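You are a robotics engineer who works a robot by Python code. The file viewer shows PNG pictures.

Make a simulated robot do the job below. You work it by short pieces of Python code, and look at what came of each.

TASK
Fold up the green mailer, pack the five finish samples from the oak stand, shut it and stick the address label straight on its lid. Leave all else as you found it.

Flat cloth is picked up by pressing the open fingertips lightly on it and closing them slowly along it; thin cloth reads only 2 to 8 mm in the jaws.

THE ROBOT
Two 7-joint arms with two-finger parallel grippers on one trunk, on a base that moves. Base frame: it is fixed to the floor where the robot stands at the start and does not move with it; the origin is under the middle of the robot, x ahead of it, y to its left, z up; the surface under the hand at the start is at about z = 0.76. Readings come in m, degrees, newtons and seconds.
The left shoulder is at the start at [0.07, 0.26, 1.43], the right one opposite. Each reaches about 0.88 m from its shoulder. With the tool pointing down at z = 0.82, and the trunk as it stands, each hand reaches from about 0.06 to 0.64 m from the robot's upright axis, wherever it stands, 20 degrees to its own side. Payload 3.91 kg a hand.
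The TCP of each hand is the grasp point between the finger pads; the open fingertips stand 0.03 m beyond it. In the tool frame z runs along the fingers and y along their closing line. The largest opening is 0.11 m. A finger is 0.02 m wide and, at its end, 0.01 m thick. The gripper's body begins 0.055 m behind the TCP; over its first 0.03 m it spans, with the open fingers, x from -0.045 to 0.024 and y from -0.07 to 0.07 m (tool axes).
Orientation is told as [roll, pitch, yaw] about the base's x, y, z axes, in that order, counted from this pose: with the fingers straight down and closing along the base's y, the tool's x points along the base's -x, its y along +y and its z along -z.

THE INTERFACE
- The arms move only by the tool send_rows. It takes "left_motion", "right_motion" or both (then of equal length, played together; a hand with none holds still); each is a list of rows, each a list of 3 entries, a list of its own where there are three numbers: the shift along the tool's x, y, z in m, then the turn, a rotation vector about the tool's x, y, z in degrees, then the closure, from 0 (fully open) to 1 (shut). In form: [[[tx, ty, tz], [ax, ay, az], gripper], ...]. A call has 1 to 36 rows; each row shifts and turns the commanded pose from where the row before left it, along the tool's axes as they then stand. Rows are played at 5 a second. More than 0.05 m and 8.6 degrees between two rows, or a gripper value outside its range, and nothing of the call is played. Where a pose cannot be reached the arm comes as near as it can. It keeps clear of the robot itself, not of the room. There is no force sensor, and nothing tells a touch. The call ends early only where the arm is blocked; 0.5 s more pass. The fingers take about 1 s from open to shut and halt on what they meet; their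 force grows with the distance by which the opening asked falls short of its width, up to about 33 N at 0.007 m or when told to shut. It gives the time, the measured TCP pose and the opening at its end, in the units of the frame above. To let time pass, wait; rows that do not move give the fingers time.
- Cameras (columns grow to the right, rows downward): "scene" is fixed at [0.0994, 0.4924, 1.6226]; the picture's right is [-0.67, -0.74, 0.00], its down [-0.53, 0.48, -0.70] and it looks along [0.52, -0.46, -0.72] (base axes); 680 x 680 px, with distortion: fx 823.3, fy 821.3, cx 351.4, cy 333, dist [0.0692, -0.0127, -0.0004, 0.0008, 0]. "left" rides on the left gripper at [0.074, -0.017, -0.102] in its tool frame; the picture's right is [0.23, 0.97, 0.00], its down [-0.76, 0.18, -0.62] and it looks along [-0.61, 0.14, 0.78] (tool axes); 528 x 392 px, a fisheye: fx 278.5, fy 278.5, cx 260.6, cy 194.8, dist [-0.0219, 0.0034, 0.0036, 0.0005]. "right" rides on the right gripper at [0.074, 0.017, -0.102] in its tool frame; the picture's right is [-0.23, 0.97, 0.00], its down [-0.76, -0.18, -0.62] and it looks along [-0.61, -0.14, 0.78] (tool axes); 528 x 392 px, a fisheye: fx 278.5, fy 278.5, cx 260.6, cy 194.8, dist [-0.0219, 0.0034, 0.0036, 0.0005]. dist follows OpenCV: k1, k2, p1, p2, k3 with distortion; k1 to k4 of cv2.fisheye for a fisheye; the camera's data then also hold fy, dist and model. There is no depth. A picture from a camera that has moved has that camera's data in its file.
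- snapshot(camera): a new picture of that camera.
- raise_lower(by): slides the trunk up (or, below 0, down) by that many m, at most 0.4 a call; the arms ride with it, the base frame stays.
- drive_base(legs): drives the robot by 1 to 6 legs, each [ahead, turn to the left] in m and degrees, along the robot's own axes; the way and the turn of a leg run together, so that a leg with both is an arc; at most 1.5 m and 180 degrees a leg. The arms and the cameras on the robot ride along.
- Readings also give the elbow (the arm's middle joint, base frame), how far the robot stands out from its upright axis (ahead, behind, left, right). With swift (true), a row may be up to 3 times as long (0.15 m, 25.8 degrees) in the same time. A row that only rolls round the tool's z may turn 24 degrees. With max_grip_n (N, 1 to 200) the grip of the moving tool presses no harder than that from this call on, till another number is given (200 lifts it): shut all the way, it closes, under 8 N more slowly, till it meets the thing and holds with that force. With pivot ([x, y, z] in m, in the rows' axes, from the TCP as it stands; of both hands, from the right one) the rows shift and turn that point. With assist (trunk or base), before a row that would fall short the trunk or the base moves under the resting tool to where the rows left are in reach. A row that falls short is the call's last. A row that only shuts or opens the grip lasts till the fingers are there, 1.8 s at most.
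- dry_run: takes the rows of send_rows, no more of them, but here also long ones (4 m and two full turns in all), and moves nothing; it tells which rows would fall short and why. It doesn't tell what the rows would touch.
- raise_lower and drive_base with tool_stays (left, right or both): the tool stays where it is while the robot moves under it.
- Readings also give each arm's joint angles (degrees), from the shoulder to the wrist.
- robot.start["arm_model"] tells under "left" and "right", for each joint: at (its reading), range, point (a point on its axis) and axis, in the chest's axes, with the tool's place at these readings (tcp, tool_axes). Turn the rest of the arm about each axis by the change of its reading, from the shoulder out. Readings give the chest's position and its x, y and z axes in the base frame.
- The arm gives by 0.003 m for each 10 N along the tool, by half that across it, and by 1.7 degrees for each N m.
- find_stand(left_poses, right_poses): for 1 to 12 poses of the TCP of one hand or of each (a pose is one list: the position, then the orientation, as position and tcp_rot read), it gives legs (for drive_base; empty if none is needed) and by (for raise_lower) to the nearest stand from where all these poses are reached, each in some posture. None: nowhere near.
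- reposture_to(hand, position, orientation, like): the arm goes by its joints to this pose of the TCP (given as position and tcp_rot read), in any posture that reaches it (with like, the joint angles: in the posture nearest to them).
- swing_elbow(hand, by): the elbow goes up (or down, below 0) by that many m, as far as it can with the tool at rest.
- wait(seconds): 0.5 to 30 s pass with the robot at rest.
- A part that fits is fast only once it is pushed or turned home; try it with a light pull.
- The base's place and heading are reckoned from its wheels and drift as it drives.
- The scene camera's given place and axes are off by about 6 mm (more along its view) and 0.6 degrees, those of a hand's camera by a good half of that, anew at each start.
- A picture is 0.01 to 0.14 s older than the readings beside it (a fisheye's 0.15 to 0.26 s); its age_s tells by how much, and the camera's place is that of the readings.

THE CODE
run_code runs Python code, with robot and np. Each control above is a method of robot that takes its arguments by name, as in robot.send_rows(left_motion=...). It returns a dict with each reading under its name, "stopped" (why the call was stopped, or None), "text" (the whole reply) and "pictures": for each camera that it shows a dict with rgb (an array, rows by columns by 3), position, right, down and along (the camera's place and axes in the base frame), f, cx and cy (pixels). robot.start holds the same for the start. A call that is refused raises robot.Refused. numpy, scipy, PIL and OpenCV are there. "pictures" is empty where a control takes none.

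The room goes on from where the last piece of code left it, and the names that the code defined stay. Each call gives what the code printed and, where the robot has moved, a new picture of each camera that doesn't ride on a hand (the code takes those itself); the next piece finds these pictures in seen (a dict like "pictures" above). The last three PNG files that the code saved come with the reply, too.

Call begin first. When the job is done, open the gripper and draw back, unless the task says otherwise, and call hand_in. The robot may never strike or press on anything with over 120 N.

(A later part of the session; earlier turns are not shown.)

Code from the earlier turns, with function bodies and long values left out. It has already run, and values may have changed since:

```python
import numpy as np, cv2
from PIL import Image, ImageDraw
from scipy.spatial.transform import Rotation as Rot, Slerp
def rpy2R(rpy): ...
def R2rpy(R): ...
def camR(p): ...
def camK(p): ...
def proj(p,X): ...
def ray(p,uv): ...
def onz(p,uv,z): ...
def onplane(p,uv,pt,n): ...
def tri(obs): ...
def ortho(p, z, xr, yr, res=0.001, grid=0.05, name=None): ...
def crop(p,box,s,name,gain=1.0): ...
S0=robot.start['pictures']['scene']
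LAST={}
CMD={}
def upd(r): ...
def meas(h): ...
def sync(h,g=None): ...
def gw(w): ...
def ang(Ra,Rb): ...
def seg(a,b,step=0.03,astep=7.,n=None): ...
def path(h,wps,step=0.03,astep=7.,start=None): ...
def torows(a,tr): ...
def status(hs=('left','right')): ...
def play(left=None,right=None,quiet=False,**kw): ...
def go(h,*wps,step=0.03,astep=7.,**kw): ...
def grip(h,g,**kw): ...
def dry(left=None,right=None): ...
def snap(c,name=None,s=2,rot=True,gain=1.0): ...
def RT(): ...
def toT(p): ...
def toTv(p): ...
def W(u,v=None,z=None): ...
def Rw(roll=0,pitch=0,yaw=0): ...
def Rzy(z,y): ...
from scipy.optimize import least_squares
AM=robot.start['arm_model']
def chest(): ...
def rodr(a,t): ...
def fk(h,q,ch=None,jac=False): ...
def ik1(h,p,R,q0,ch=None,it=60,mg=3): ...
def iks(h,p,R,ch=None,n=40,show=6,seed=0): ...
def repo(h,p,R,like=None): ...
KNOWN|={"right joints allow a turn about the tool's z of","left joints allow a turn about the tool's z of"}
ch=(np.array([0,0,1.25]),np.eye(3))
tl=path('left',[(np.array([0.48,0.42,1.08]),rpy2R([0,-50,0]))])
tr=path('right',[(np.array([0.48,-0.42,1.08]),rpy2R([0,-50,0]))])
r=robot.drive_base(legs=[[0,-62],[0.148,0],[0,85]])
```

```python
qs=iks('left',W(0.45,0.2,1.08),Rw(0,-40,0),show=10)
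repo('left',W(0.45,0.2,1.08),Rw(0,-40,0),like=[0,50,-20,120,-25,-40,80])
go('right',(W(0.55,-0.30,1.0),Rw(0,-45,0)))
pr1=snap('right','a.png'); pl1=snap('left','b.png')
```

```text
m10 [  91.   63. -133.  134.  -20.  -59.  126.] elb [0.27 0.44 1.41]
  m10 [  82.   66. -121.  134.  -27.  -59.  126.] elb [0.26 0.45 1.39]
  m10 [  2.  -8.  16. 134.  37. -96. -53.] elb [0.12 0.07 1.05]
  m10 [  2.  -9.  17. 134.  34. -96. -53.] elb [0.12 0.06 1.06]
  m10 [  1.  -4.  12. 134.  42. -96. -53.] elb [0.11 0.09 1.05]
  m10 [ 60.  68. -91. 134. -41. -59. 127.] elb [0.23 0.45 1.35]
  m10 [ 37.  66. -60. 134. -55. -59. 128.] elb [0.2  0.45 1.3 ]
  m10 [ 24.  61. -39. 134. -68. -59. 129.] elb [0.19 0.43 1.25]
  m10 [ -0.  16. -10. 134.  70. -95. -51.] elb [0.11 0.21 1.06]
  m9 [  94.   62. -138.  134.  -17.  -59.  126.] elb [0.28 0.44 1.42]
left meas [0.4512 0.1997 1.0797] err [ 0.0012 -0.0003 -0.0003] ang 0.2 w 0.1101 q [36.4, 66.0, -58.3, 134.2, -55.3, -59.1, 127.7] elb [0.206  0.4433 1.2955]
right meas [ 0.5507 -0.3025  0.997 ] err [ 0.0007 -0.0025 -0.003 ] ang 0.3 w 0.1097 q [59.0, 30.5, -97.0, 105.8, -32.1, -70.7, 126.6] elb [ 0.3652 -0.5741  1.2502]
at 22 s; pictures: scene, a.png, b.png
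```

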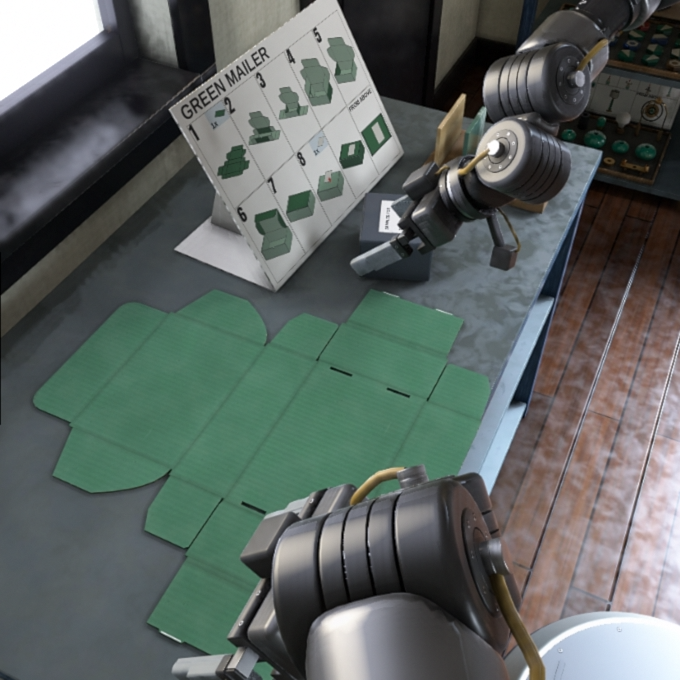

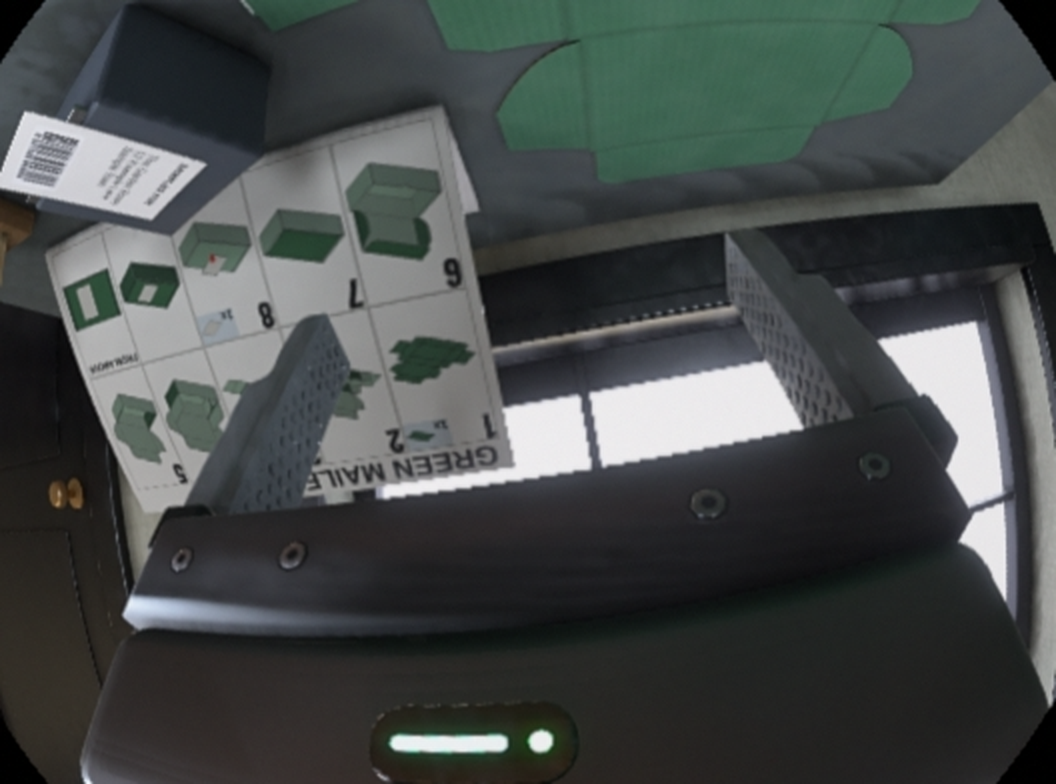

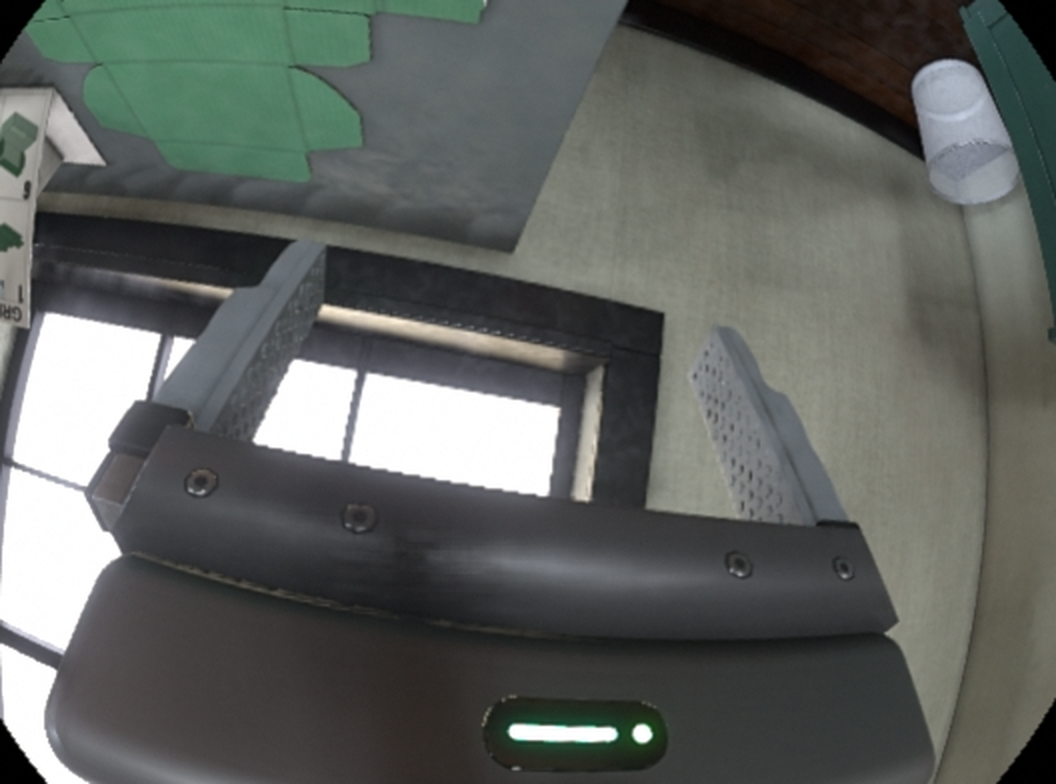

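```python
lib4=r'''
def Rzx(z,x):
    z=np.array(z,float); z/=np.linalg.norm(z); x=np.array(x,float); x-=z*(x@z); x/=np.linalg.norm(x)
    return RT()@np.c_[x,np.cross(z,x),z]
def rz(a): return Rot.from_euler('z',a,degrees=True).as_matrix()
def Rt(tilt,az=0,roll=0):
    # fingers lean by tilt from straight down toward azimuth az (table frame); camera on the upper/leading side, then roll about tool z
    t=np.radians(tilt); a=np.radians(az); d=np.array([np.cos(a),np.sin(a),0])
    return Rzx(d*np.sin(t)+[0,0,-np.cos(t)],d*np.cos(t)+[0,0,np.sin(t)])@rz(roll)
def rollpath(h,a,start=None):
    p,R,g=start or CMD[h]; n=int(np.ceil(abs(a)/20))
    return [[p,R@rz(a*i/n),g] for i in range(1,n+1)]
def Tp(p):
    q=dict(p)
    for k in ('position','right','down','along'): q[k]=toT(p[k])
    return q
def sn(c,name=None,s=2,gain=1.0):
    p=Tp(snap(c,name,s,gain=gain)); p['cam']=c; p['t']=LAST['time_s']; PICS.append(p); return p
PICS=[]
'''
open('lib4.py','w').write(lib4); exec(lib4)
play(left=rollpath('left',180),right=rollpath('right',-180))
tl=path('left',[(W(0.60,0.02,1.0),Rt(45,-10))]); tr=path('right',[(W(0.60,-0.31,1.0),Rt(45,10))])
dry(left=tl,right=tr)
play(left=tl,right=tr)
pr1=sn('right','a.png'); pl1=sn('left','b.png')
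```

```text
left meas [0.4505 0.1994 1.0781] err [ 0.0005 -0.0006 -0.0019] ang 0.2 w 0.1101 q [32.1, 65.2, -53.6, 133.7, -55.5, -59.2, -54.5] elb [0.1948 0.4455 1.2877]
right meas [ 0.5504 -0.3002  1.0013] err [ 0.0004 -0.0002  0.0013] ang 0.3 w 0.1097 q [79.7, 17.6, -126.7, 104.8, -43.4, -63.7, -13.2] elb [ 0.4356 -0.5019  1.3495]
DRY 9 ['every row is in reach']
left meas [0.5982 0.0211 1.0002] err [-0.0018  0.0011  0.0002] ang 0.3 w 0.1101 q [38.9, 34.0, -65.8, 100.2, -19.7, -58.9, -98.6] elb [0.3013 0.3    1.1807]
right meas [ 0.5993 -0.3106  1.0003] err [-0.0007 -0.0006  0.0003] ang 0.3 w 0.1097 q [82.2, 23.5, -131.5, 99.1, -15.1, -50.9, -45.4] elb [ 0.4224 -0.541   1.3644]
at 27 s; pictures: scene, a.png, b.png
```

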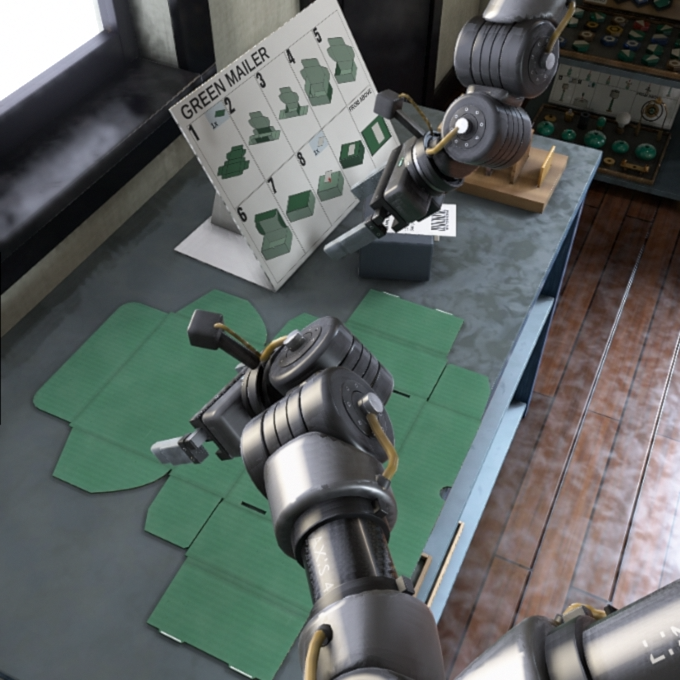

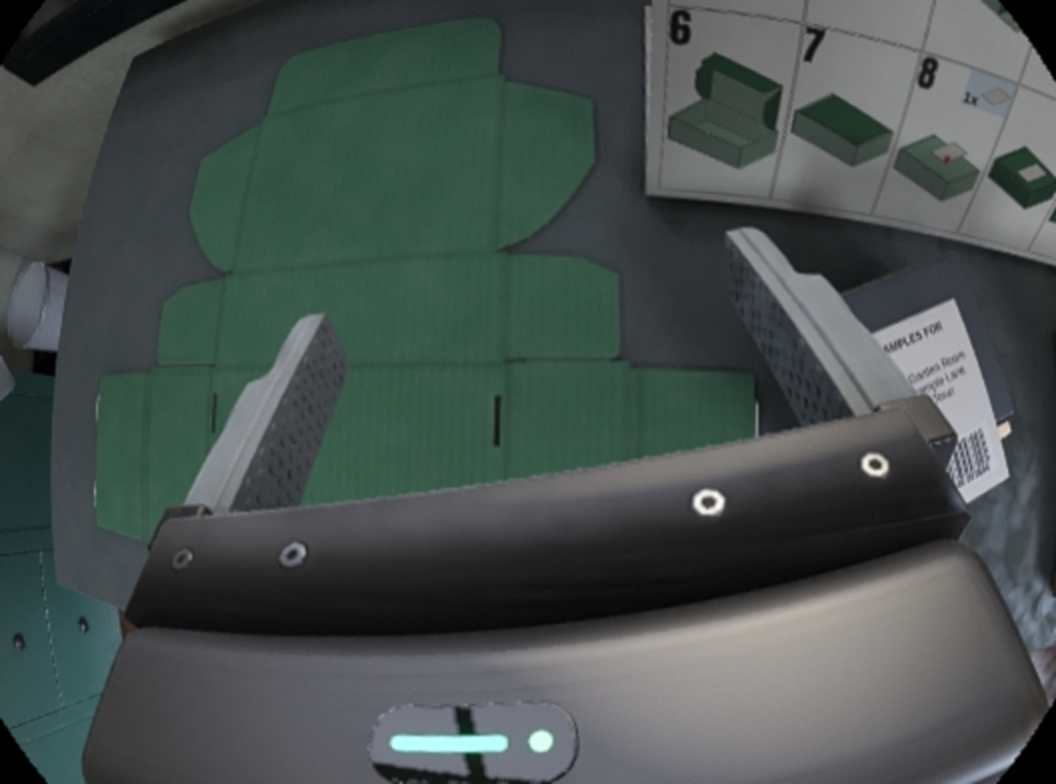

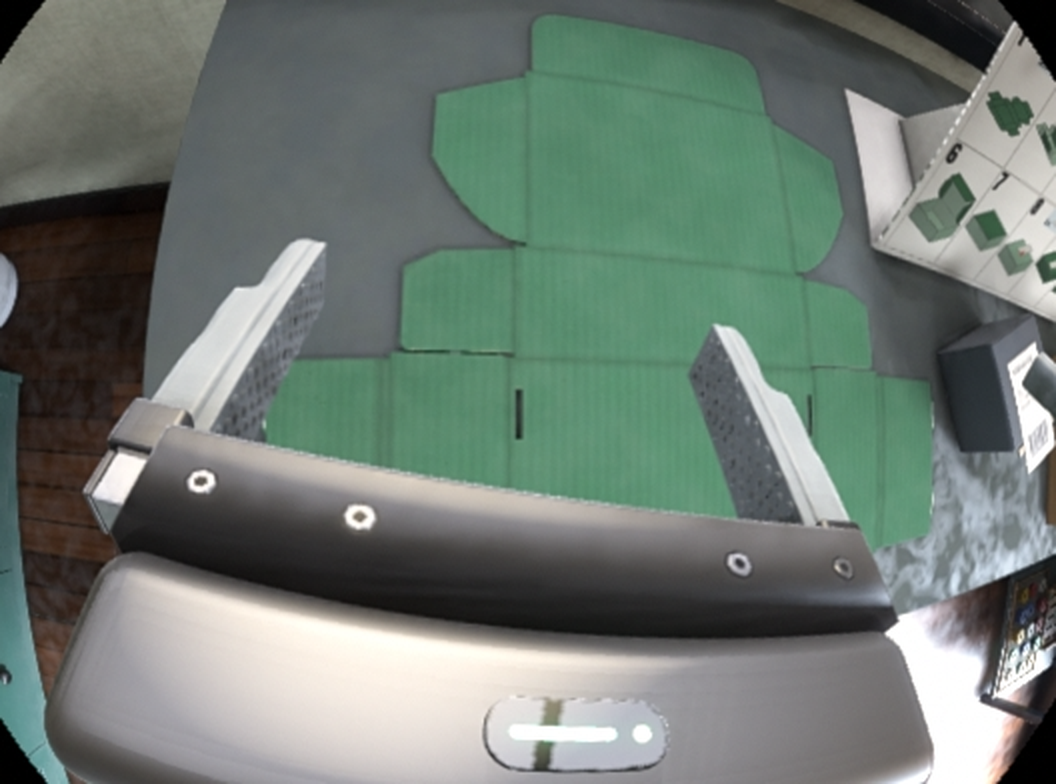

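```python
tl=path('left',[(W(0.47,0.0,0.95),Rt(45,-10))]); tr=path('right',[(W(0.47,-0.29,0.95),Rt(45,10))])
play(left=tl,right=tr)
pr2=sn('right'); pl2=sn('left')
ortho(pl2,0.76,(0.35,1.05),(-0.55,0.25),res=0.0007,name='a.png');
ortho(pr2,0.76,(0.35,1.05),(-0.55,0.25),res=0.0007,name='b.png');
ortho(Tp(S0),0.76,(0.35,1.05),(-0.55,0.25),res=0.0007,name='c.png');
```

```text
left meas [ 0.4692 -0.0028  0.9502] err [-0.0008 -0.0028  0.0002] ang 0.1 w 0.1101 q [36.9, 35.2, -98.2, 111.0, 34.6, -66.6, -123.5] elb [0.2753 0.3042 1.166 ]
right meas [ 0.4719 -0.2896  0.9498] err [ 0.0019  0.0004 -0.0002] ang 0.3 w 0.1097 q [67.2, 24.9, -135.4, 110.4, 16.4, -71.0, -72.8] elb [ 0.3918 -0.5516  1.2736]
at 29 s; pictures: scene, a.png, b.png, c.png
```

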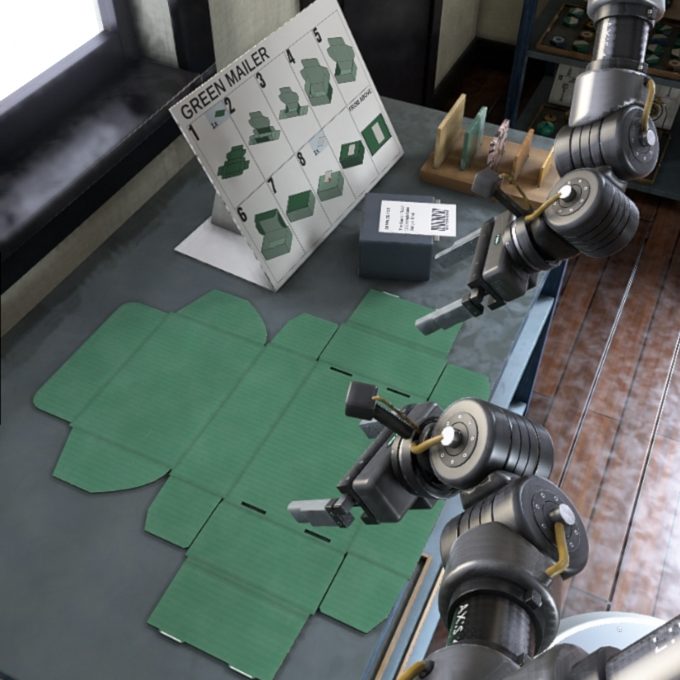

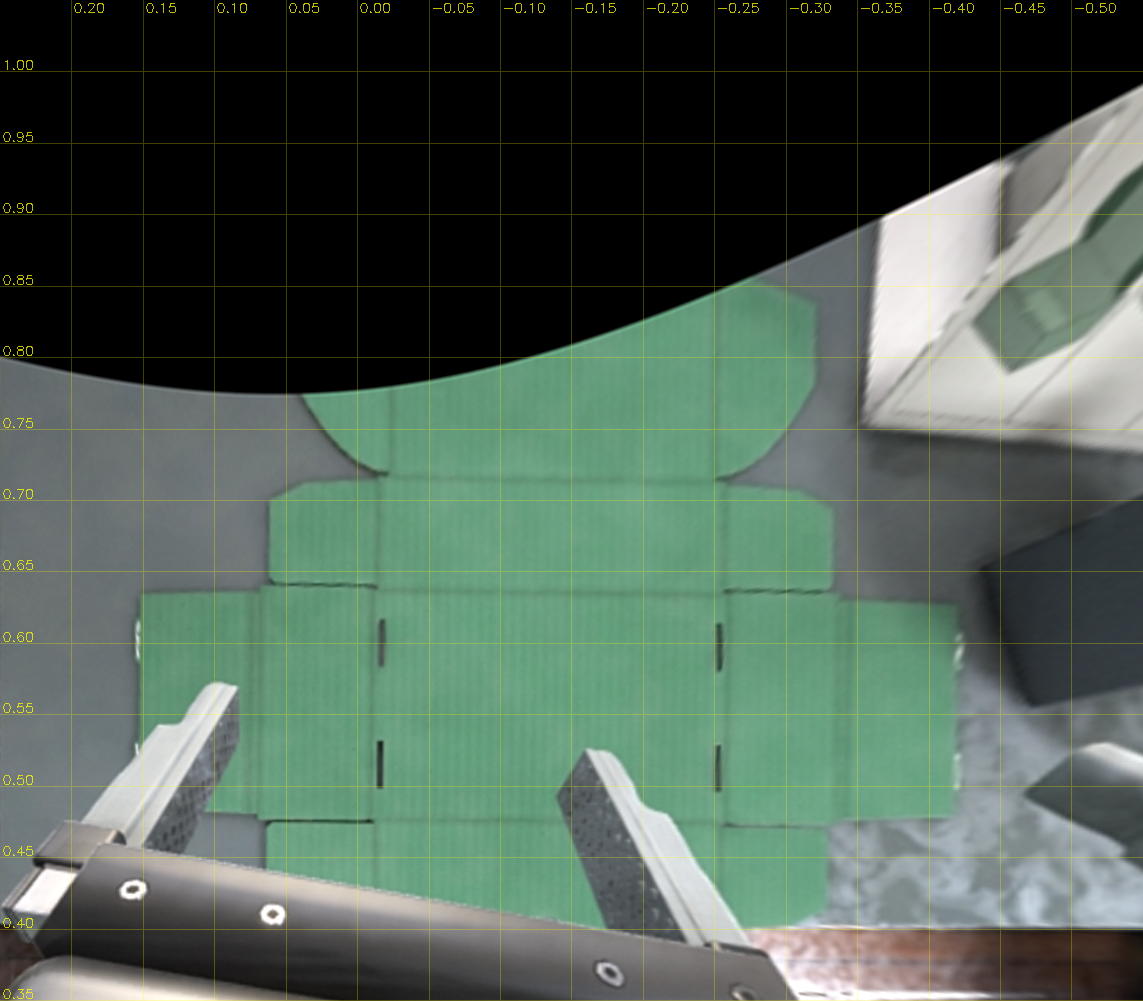

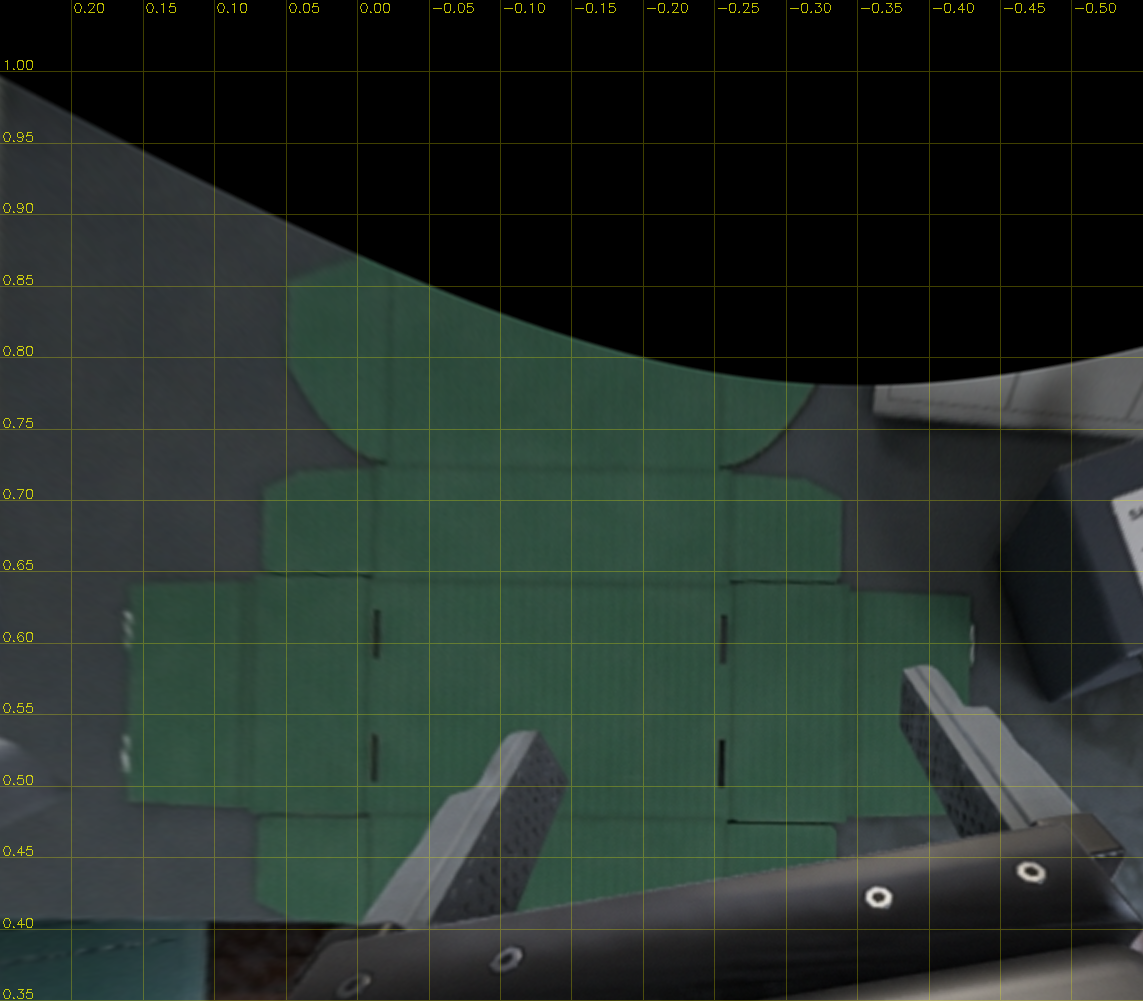

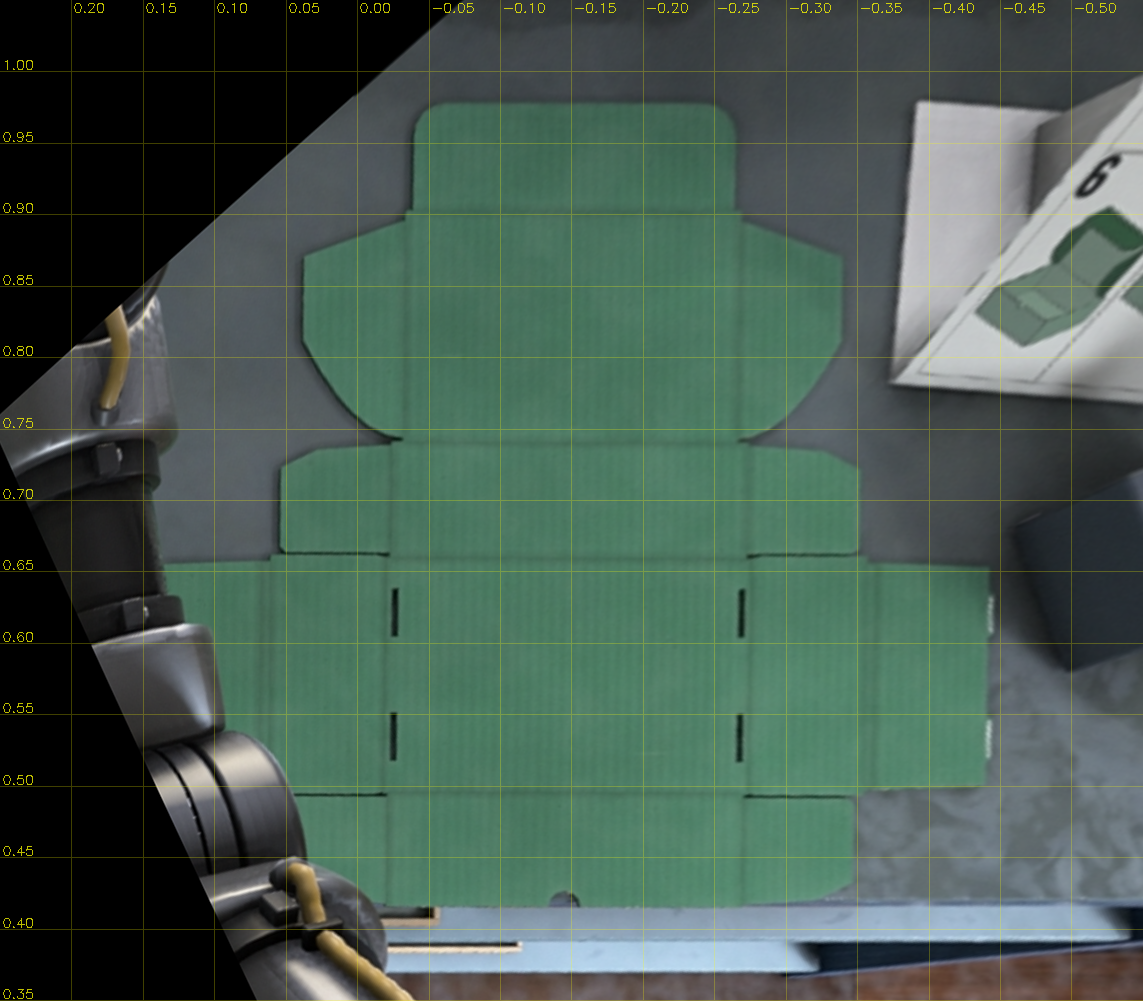

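```python
CAL=[pl1,pl2,pr1,pr2]
def ok(h,tr):
    r=robot.dry_run(**{h+'_motion':torows(CMD[h],tr if len(tr)<=36 else [tr[i] for i in np.round(np.linspace(0,len(tr)-1,36)).astype(int)])})
    good='every row is in reach' in r['text']
    if not good: print([l for l in r['text'].split('\n') if l.split(':')[0] not in KNOWN])
    return good
go('right',(W(0.42,-0.50,1.03),Rt(50,0)),quiet=True)
views=[((0.52,-0.10,0.90),Rt(45,-25)),((0.56,-0.08,0.90),Rt(50,-60)),((0.56,-0.02,0.86),Rt(65,-70)),((0.55,-0.10,0.95),Rt(45,-30,45)),((0.55,-0.10,0.95),Rt(45,-30,-45)),((0.50,-0.10,0.88),Rt(70,-20)),((0.60,-0.08,1.0),Rt(60,-20)),((0.50,0.1,0.95),Rt(55,-30))]
for p,R in views:
    tr=path('left',[(W(p),R)])
    if ok('left',tr):
        play(left=tr); CAL.append(sn('left'))
go('left',(W(0.45,0.22,1.03),Rt(50,-10)),quiet=True)
for p,R in [((0.52,-0.18,0.90),Rt(45,25)),((0.56,-0.20,0.90),Rt(50,60)),((0.56,-0.24,0.89),Rt(60,65)),((0.55,-0.18,0.95),Rt(45,30,45)),((0.55,-0.18,0.95),Rt(45,30,-45)),((0.50,-0.18,0.88),Rt(70,20)),((0.60,-0.2,1.0),Rt(60,20)),((0.50,-0.38,0.98),Rt(55,30))]:
    tr=path('right',[(W(p),R)])
    if ok('right',tr):
        play(right=tr); CAL.append(sn('right'))
def sheet(ps,name,cols=4,s=1.0):
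    ims=[p['rgb'] if isinstance(p,dict) else p for p in ps]; h,w=ims[0].shape[:2]; rows=-(-len(ims)//cols)
    out=np.zeros((rows*h,cols*w,3),np.uint8)
    for i,im in enumerate(ims): out[i//cols*h:i//cols*h+h,i%cols*w:i%cols*w+w]=im
    Image.fromarray(out).resize((int(cols*w*s),int(rows*h*s)),Image.LANCZOS).save(name)
sheet(CAL[4:],'a.png',4,0.8)
```

```text
left meas [ 0.5202 -0.1004  0.9001] err [ 0.0002 -0.0004  0.0001] ang 0.3 w 0.1101 q [37.7, 23.0, -89.8, 90.3, 6.6, -50.3, -114.3] elb [0.3048 0.2264 1.1425]
left meas [ 0.5588 -0.0794  0.9012] err [-0.0012  0.0006  0.0012] ang 0.3 w 0.1101 q [48.4, 27.8, -93.8, 76.7, -9.4, -6.0, -123.4] elb [0.3435 0.2632 1.1956]
left meas [ 0.5585 -0.0192  0.8598] err [-0.0015  0.0008 -0.0002] ang 0.2 w 0.1101 q [41.9, 26.4, -94.0, 52.1, 1.5, 32.6, -133.1] elb [0.3167 0.2499 1.1686]
left meas [ 0.5483 -0.1019  0.9518] err [-0.0017 -0.0019  0.0018] ang 0.2 w 0.1101 q [52.7, 24.9, -98.6, 94.6, -7.1, -47.8, -141.3] elb [0.3614 0.2421 1.2116]
left meas [ 0.5506 -0.0997  0.9511] err [0.0006 0.0003 0.0011] ang 0.4 w 0.1101 q [30.4, 22.6, -64.3, 94.4, -12.4, -50.2, -79.8] elb [0.2787 0.2294 1.1274]
left meas [ 0.4986 -0.1003  0.8791] err [-0.0014 -0.0003 -0.0009] ang 0.3 w 0.1101 q [26.4, 16.3, -100.2, 74.5, 54.2, -27.6, -134.4] elb [0.2429 0.19   1.0941]
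left meas [ 0.5998 -0.0794  0.9995] err [-0.0002  0.0006 -0.0005] ang 0.3 w 0.1101 q [42.0, 25.9, -87.0, 94.3, 21.5, -48.6, -123.7] elb [0.3205 0.2455 1.1678]
left meas [0.5006 0.1008 0.9516] err [0.0006 0.0008 0.0016] ang 0.1 w 0.1101 q [36.7, 53.7, -92.6, 104.6, 17.6, -25.5, -121.0] elb [0.2331 0.3979 1.231 ]
right meas [ 0.5197 -0.1799  0.8987] err [-0.0003  0.0001 -0.0013] ang 0.2 w 0.1097 q [48.9, 18.7, -106.7, 88.0, 5.8, -51.0, -97.8] elb [ 0.3472 -0.5067  1.1814]
right meas [ 0.5611 -0.1988  0.8982] err [ 0.0011  0.0012 -0.0018] ang 0.1 w 0.1097 q [57.6, 22.2, -113.9, 74.1, 2.4, -5.4, -111.0] elb [ 0.3734 -0.5318  1.2263]
right meas [ 0.5595 -0.2404  0.8879] err [-0.0005 -0.0004 -0.0021] ang 0.1 w 0.1097 q [52.4, 25.6, -113.5, 65.7, 13.2, 12.8, -116.9] elb [ 0.3484 -0.5461  1.2031]
right meas [ 0.5508 -0.1817  0.9506] err [ 0.0008 -0.0017  0.0006] ang 0.3 w 0.1097 q [46.3, 22.5, -88.4, 92.5, -9.3, -48.6, -60.0] elb [ 0.3345 -0.5262  1.181 ]
right meas [ 0.5498 -0.1808  0.9487] err [-0.0002 -0.0008 -0.0013] ang 0.4 w 0.1097 q [68.4, 16.1, -123.2, 92.5, -3.7, -46.5, -119.6] elb [ 0.4113 -0.4891  1.2785]
right meas [ 0.5017 -0.1798  0.8795] err [ 0.0017  0.0002 -0.0005] ang 0.2 w 0.1097 q [36.0, 11.3, -119.9, 69.8, 59.8, -37.7, -121.5] elb [ 0.2843 -0.4563  1.1158]
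right meas [ 0.5988 -0.2007  0.9999] err [-0.0012 -0.0007 -0.0001] ang 0.4 w 0.1097 q [53.0, 22.7, -103.3, 92.2, 22.7, -51.2, -109.7] elb [ 0.3588 -0.5273  1.2097]
right meas [ 0.4995 -0.3813  0.9779] err [-0.0005 -0.0013 -0.0021] ang 0.2 w 0.1097 q [52.9, 51.7, -112.9, 108.9, 24.1, -31.2, -115.3] elb [ 0.2683 -0.6923  1.2642]
at 66 s; pictures: scene, a.png
```

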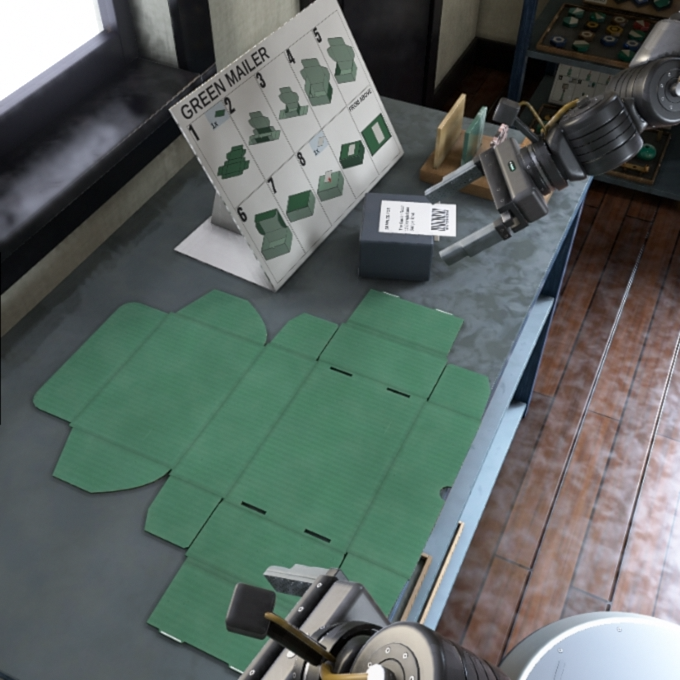

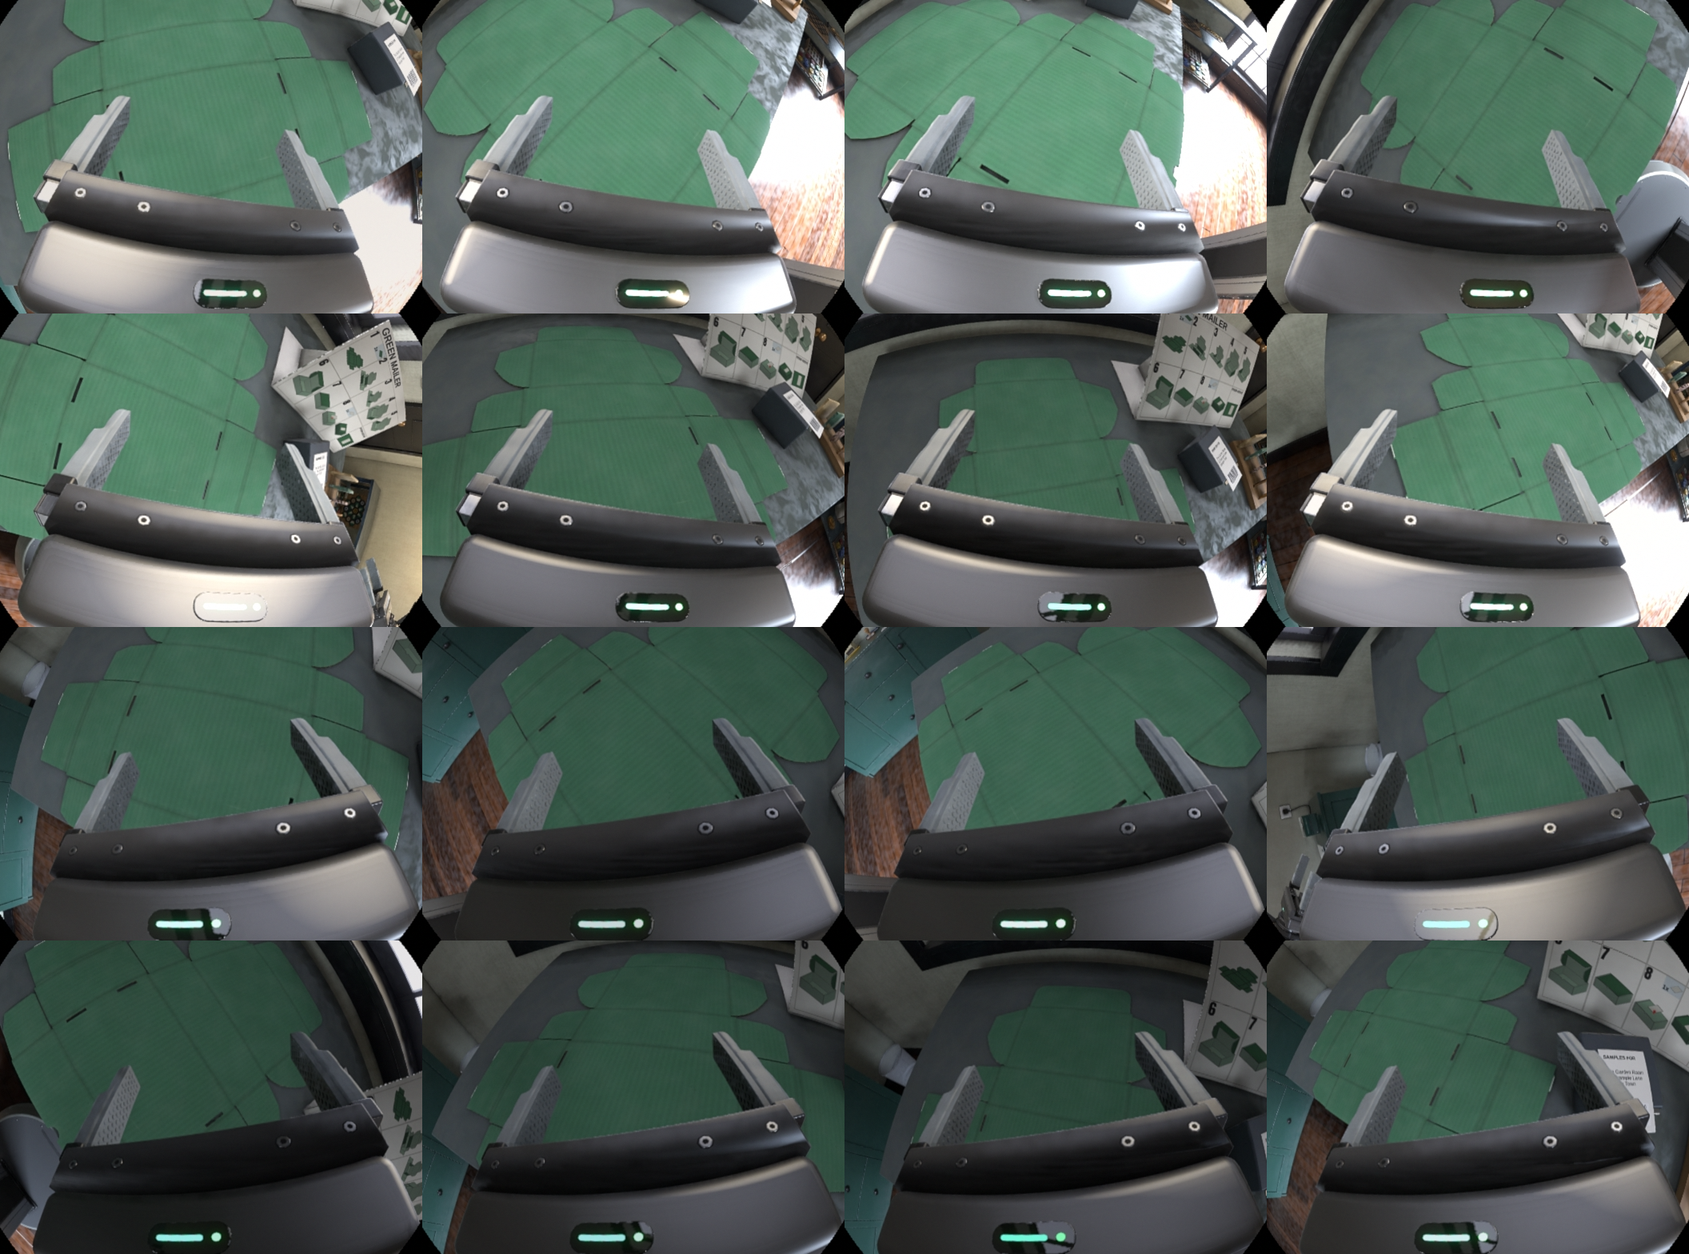

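```python
S1=Tp(seen['scene']); S1['cam']='scene'
def green(im):
    f=im.astype(np.float32); return np.clip((f[...,1]-(f[...,0]+f[...,2])/2)/(f[...,1]+25),0,0.2)/0.2
def gripmask(cam):
    m=np.ones((392,528),np.uint8)
    if cam=='left': poly=[(40,230),(55,195),(75,190),(110,138),(145,115),(168,117),(165,160),(135,220),(360,252),(340,188),(356,158),(375,165),(402,195),(432,255),(528,300),(528,392),(0,392),(0,300)]
    else: poly=[(70,255),(118,188),(152,152),(168,152),(180,185),(158,250),(395,208),(360,145),(358,110),(380,108),(420,135),(450,190),(485,200),(528,280),(528,392),(0,392),(0,330)]
    cv2.fillPoly(m,[np.array(poly,np.int32)],0); m[:3]=0;m[:,:3]=0;m[:,-3:]=0
    yy,xx=np.mgrid[:392,:528]; m[np.hypot(xx-260.6,yy-194.8)>290]=0
    return m
XR=(0.35,1.05);YR=(-0.55,0.25);RES=0.0007
CORR={'left':np.zeros(6),'right':np.zeros(6),'scene':np.zeros(6)}
def fix(p,c=None):
    c=CORR[p['cam']] if c is None else c; M=camR(p); q=dict(p)
    q['position']=p['position']+M.T@c[:3]; M2=Rot.from_rotvec(c[3:]).as_matrix()@M
    q['right'],q['down'],q['along']=M2; return q
def px2T(c,r,z): return np.array([XR[1]-r*RES,YR[1]-c*RES,z])
feats=[(395,612),(393,736),(741,613),(740,738),(304,257),(304,342),(398,438),(281,467),(281,552),(842,258),(842,342),(745,438),(859,468),(859,558),(989,568),(987,784),(856,793),(410,215),(738,215),(422,110),(728,110),(152,568),(272,793)]
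ref=green(ortho(S1,0.76,XR,YR,RES,grid=0))
def match(zt,srch):
    obs=[]
    for i,p in enumerate(CAL):
        q=fix(p); g=green(ortho(q,zt,XR,YR,RES,grid=0)); q2=dict(q); q2['rgb']=gripmask(p['cam'])*255; m=ortho(q2,zt,XR,YR,RES,grid=0)>128
        for j,(c,r) in enumerate(feats):
            h=32; T=ref[r-h:r+h+1,c-h:c+h+1]
            c0=int(round((YR[1]-F[j,1])/RES)); r0=int(round((XR[1]-F[j,0])/RES))
            a=h+srch; 
            if r0-a<0 or c0-a<0 or r0+a>=g.shape[0] or c0+a>=g.shape[1]: continue
            sc=cv2.matchTemplate(g[r0-a:r0+a+1,c0-a:c0+a+1],T,cv2.TM_CCOEFF_NORMED); _,mx,_,(x,y)=cv2.minMaxLoc(sc)
            if mx<(0.75 if j<4 else 0.93) or x in (0,2*srch) or y in (0,2*srch): continue
            cc,rr=c0-srch+x,r0-srch+y
            if not m[rr-h:rr+h+1,cc-h:cc+h+1].all(): continue
            dx=0.5*(sc[y,x-1]-sc[y,x+1])/(sc[y,x-1]-2*mx+sc[y,x+1]); dy=0.5*(sc[y-1,x]-sc[y+1,x])/(sc[y-1,x]-2*mx+sc[y+1,x])
            obs.append((i,j,proj(q,px2T(cc+dx,rr+dy,zt))[0]))
    return obs
F=np.array([px2T(c,r,0.76) for c,r in feats]); suv=proj(S1,F); F[:,0]-=0.019; F[:,1]+=0.011
def solve(obs):
    global F
    def res(x):
        C={'left':x[:6],'right':x[6:12],'scene':x[12:18]}; P=np.c_[x[19:].reshape(-1,2),np.full(len(feats),x[18])]
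        qs=[fix(p,C[p['cam']]) for p in CAL]; out=[]
        for i in range(len(CAL)):
            o=[(j,uv) for ii,j,uv in obs if ii==i]
            if o: out.append((proj(qs[i],P[[j for j,_ in o]])-np.array([uv for _,uv in o])).ravel())
        out.append(2*(proj(fix(S1,C['scene']),P)-suv).ravel())
        out+= [x[:3]/0.004,x[3:6]/0.007,x[6:9]/0.004,x[9:12]/0.007,x[12:15]/0.02,x[15:18]/0.02]
        return np.concatenate(out)
    x0=np.r_[CORR['left'],CORR['right'],CORR['scene'],F[0,2],F[:,:2].ravel()]
    s=least_squares(res,x0,loss='soft_l1',x_scale=0.001); x=s.x
    CORR.update(left=x[:6],right=x[6:12],scene=x[12:18]); F=np.c_[x[19:].reshape(-1,2),np.full(len(feats),x[18])]
    print(len(obs),'med res',np.median(abs(s.fun)),'rms',np.sqrt(np.mean(s.fun**2)),'z',x[18]); print(CORR)
obs=match(0.76,22); solve(obs)
obs=match(F[0,2],8); solve(obs); print(F)
```

```text
188 med res 0.5211603901717012 rms 0.9154276481245452 z 0.7634826743698179
{'left': array([-0.0002,  0.0009, -0.0043,  0.0051, -0.0056,  0.0062]), 'right': array([-0.0009,  0.004 ,  0.0018,  0.0002,  0.0006,  0.008 ]), 'scene': array([ 0.0168, -0.0042, -0.0008,  0.0163,  0.0003,  0.0047])}
177 med res 0.4480326900383176 rms 0.832131627139703 z 0.7629627942990815
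{'left': array([-0.0004,  0.0013, -0.0033,  0.0026, -0.0055,  0.0055]), 'right': array([-0.001 ,  0.0039,  0.0021, -0.0006,  0.0001,  0.0073]), 'scene': array([ 0.0181, -0.0052, -0.0012,  0.0174,  0.0017,  0.0038])}
[[ 0.5974 -0.0186  0.763 ]
 [ 0.5122 -0.0178  0.763 ]
 [ 0.5964 -0.2556  0.763 ]
 [ 0.5102 -0.2558  0.763 ]
 [ 0.8426  0.0462  0.763 ]
 [ 0.7842  0.0457  0.763 ]
 [ 0.7176 -0.02    0.763 ]
 [ 0.6978  0.061   0.763 ]
 [ 0.6392  0.0605  0.763 ]
 [ 0.8398 -0.3221  0.763 ]
 [ 0.7821 -0.3222  0.763 ]
 [ 0.7165 -0.2572  0.763 ]
 [ 0.6956 -0.3348  0.763 ]
 [ 0.6337 -0.3358  0.763 ]
 [ 0.6269 -0.4243  0.763 ]
 [ 0.4783 -0.4242  0.763 ]
 [ 0.4725 -0.3351  0.763 ]
 [ 0.8712 -0.0266  0.763 ]
 [ 0.8698 -0.2504  0.763 ]
 [ 0.9431 -0.0337  0.763 ]
 [ 0.9417 -0.243   0.763 ]
 [ 0.6284  0.1496  0.763 ]
 [ 0.4722  0.0654  0.763 ]]
at 66 s; pictures: none, as the robot has not moved
```

```python
def sn(c,name=None,s=2,gain=1.0):
    p=Tp(snap(c,name,s,gain=gain)); p['cam']=c; p['t']=LAST['time_s']; p=fix(p); PICS.append(p); return p
def scn():
    p=Tp(seen['scene']); p['cam']='scene'; return fix(p)
def mosaic(ps,z,xr,yr,res):
    acc=0;ws=0
    xs=np.arange(xr[1],xr[0],-res); ys=np.arange(yr[1],yr[0],-res); X,Y=np.meshgrid(xs,ys,indexing='ij')
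    for q in ps:
        im=ortho(q,z,xr,yr,res,grid=0).astype(float); q2=dict(q); q2['rgb']=gripmask(q['cam'])*255; m=ortho(q2,z,xr,yr,res,grid=0)/255.
        m=cv2.GaussianBlur(cv2.erode(m,np.ones((21,21))),(0,0),5)
        d2=(X-q['position'][0])**2+(Y-q['position'][1])**2+(z-q['position'][2])**2
        gm=(green(im)>0.8)&(m>0.9); im*=130/np.median(im[gm][:,1])
        w=m/d2**3*(q['position'][2]-z)**2; acc=acc+im*w[...,None]; ws=ws+w
    return np.clip(acc/(ws[...,None]+1e-9),0,255).astype(np.uint8)
xr=(0.38,0.98);yr=(-0.45,0.18)
im=mosaic([fix(p) for p in CAL],0.763,xr,yr,0.0005)
im=np.clip((im.astype(float)-90)*2+100,0,255).astype(np.uint8)
Image.fromarray(im).save('a.png')
crop(im,(0,600,500,1200),2,'b.png')
```

```text
at 66 s; pictures: a.png, b.png
```

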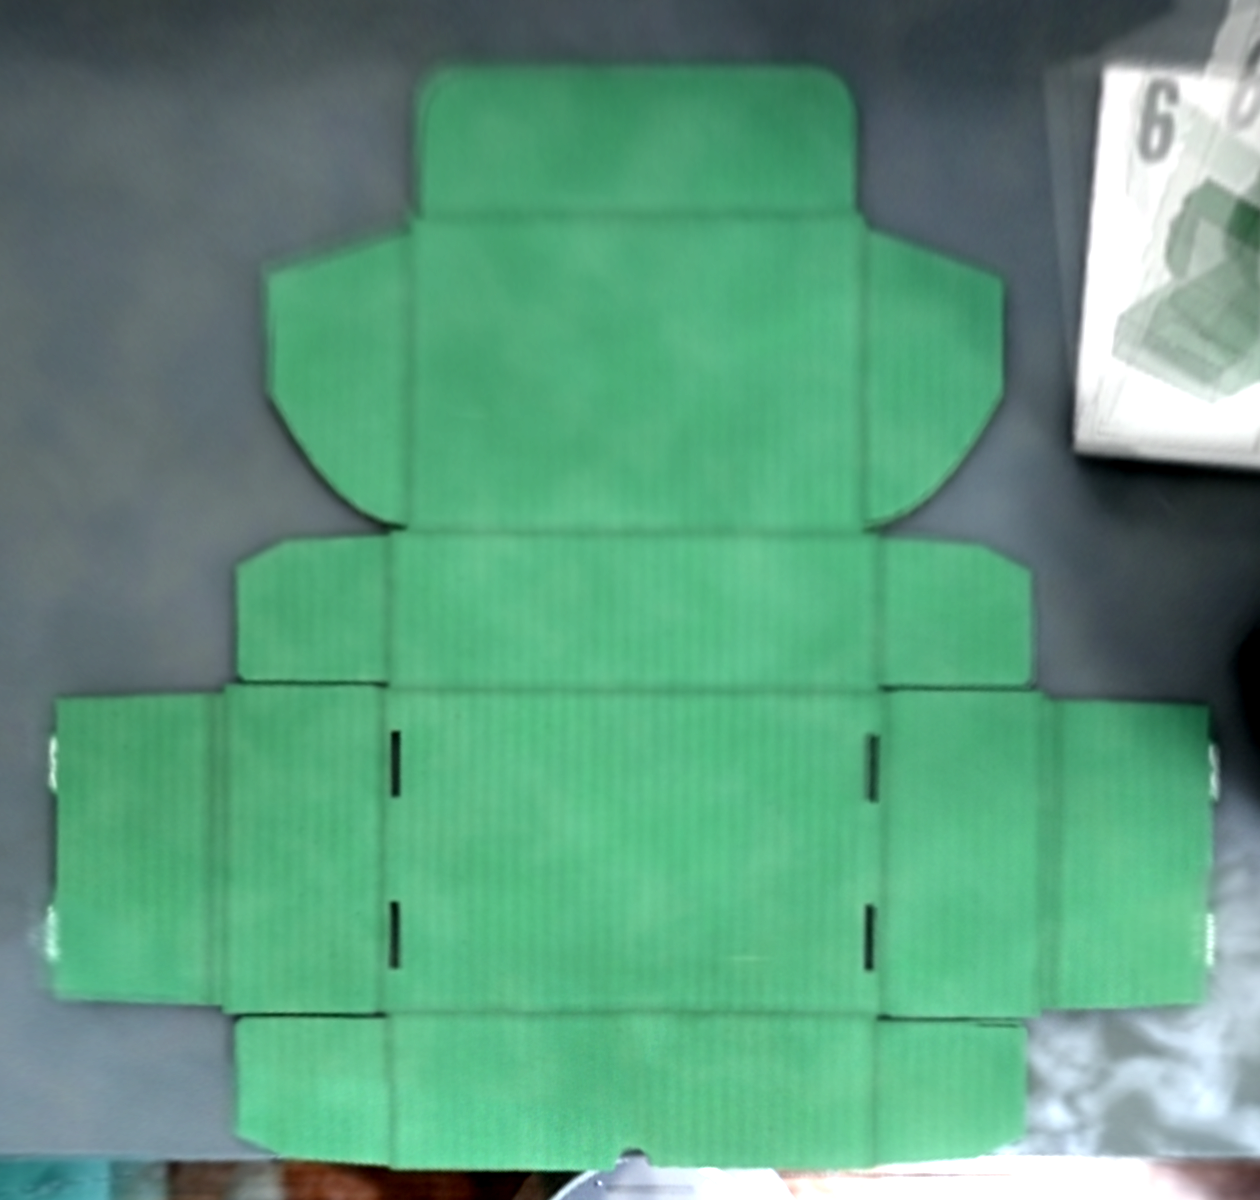

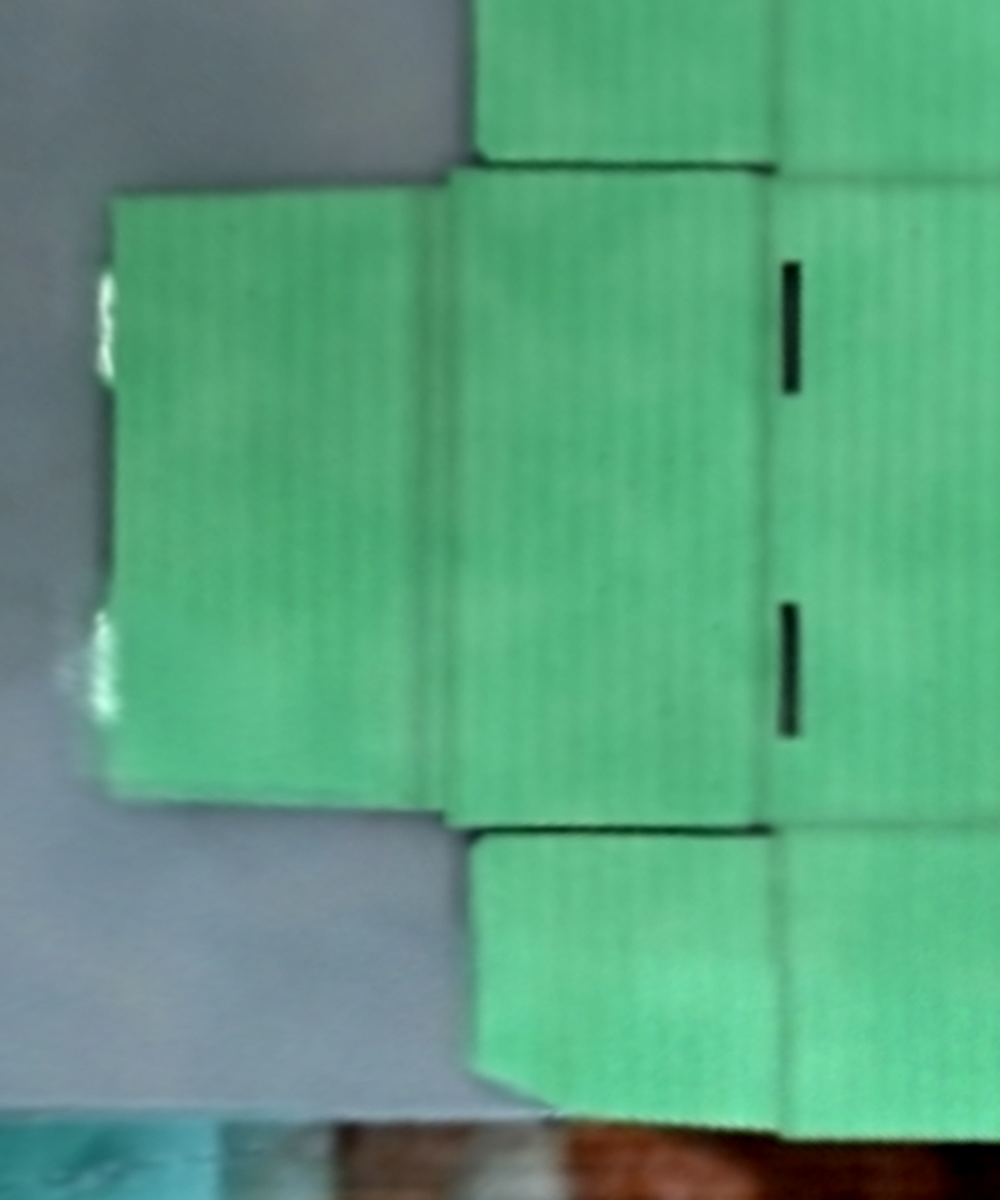

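```python
cp,cR=chest(); print(toT(cp))
def best(h,p,R,ch=None,n=14):
    qs=iks(h,p,R,ch,n=n,show=0)
    if not qs: return '   --   '
    rg=np.array(AM[h]['range']); q=qs[0]; return 'm%2.0f %s'%(np.minimum(q-rg[:,0],rg[:,1]-q)[:6].min(),np.round(q).astype(int))
for zc in (1.43,1.30,1.18):
    ch=(np.array([cp[0],cp[1],zc]),cR); print('trunk',zc)
    for nm,p,R in [('down',(0.52,-0.10,0.795),Rt(0,-90)),('downfar',(0.66,-0.10,0.795),Rt(0,-90)),('t20',(0.52,-0.10,0.795),Rt(20,-60)),('fwd90',(0.37,-0.10,0.76),Rt(90,0,90)),('fwd45',(0.40,-0.10,0.81),Rt(45,0,90)),('back30',(0.46,-0.10,0.83),Rt(-30,0,90)),('side60',(0.5,0.02,0.80),Rt(60,-90)),('sideout30',(0.5,-0.05,0.82),Rt(-30,-90))]:
        print('  ',nm,best('left',W(p),R,ch))
```

```text
[ 0.007  -0.1459  1.4296]
trunk 1.43
   down m15 [ 28  -8 -27  42 -18 -70 136]
   downfar    --   
   t20 m32 [  44    9  -84   53  -38  -22 -127]
   fwd90    --   
   fwd45 m16 [  42    7 -131   80   29  -76 -167]
   back30 m 5 [ 33 -18  -9  30  12 -95  98]
   side60 m18 [  42   15  -99   20  -20   60 -158]
   sideout30 m15 [ 34  -8 -51  39 -21 -89 156]
trunk 1.3
   down m21 [  72    1 -111   66  -63   -8 -113]
   downfar    --   
   t20 m33 [ 59  17 -93  82 -51 -26 -98]
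   fwd90 m12 [ -7  -3 -66  59  72  18 116]
   fwd45 m21 [  48   14 -110  108  -24  -94 -137]
   back30 m15 [  77   -7 -125   54  -69   35 -117]
   side60 m55 [  48   39  -87   72  -29   32 -152]
   sideout30 m 5 [  78  -18 -139   60  -75    8  -98]
trunk 1.18
   down m23 [  91    2 -119   86  -61    3  -96]
   downfar m 8 [  48  -15  -11   51   -7 -100  116]
   t20 m32 [  83   18 -108   99  -52  -16  -73]
   fwd90 m 9 [-32 -14 -27 102  17  20  69]
   fwd45 m 5 [  28   16  -70  127  -35 -110 -166]
   back30 m11 [  90    0 -116   74  -73   36 -107]
   side60 m50 [  56   49  -82   93  -34   25 -139]
   sideout30 m 8 [  97  -15 -135   81  -75   16  -89]
at 66 s; pictures: none, as the robot has not moved
```

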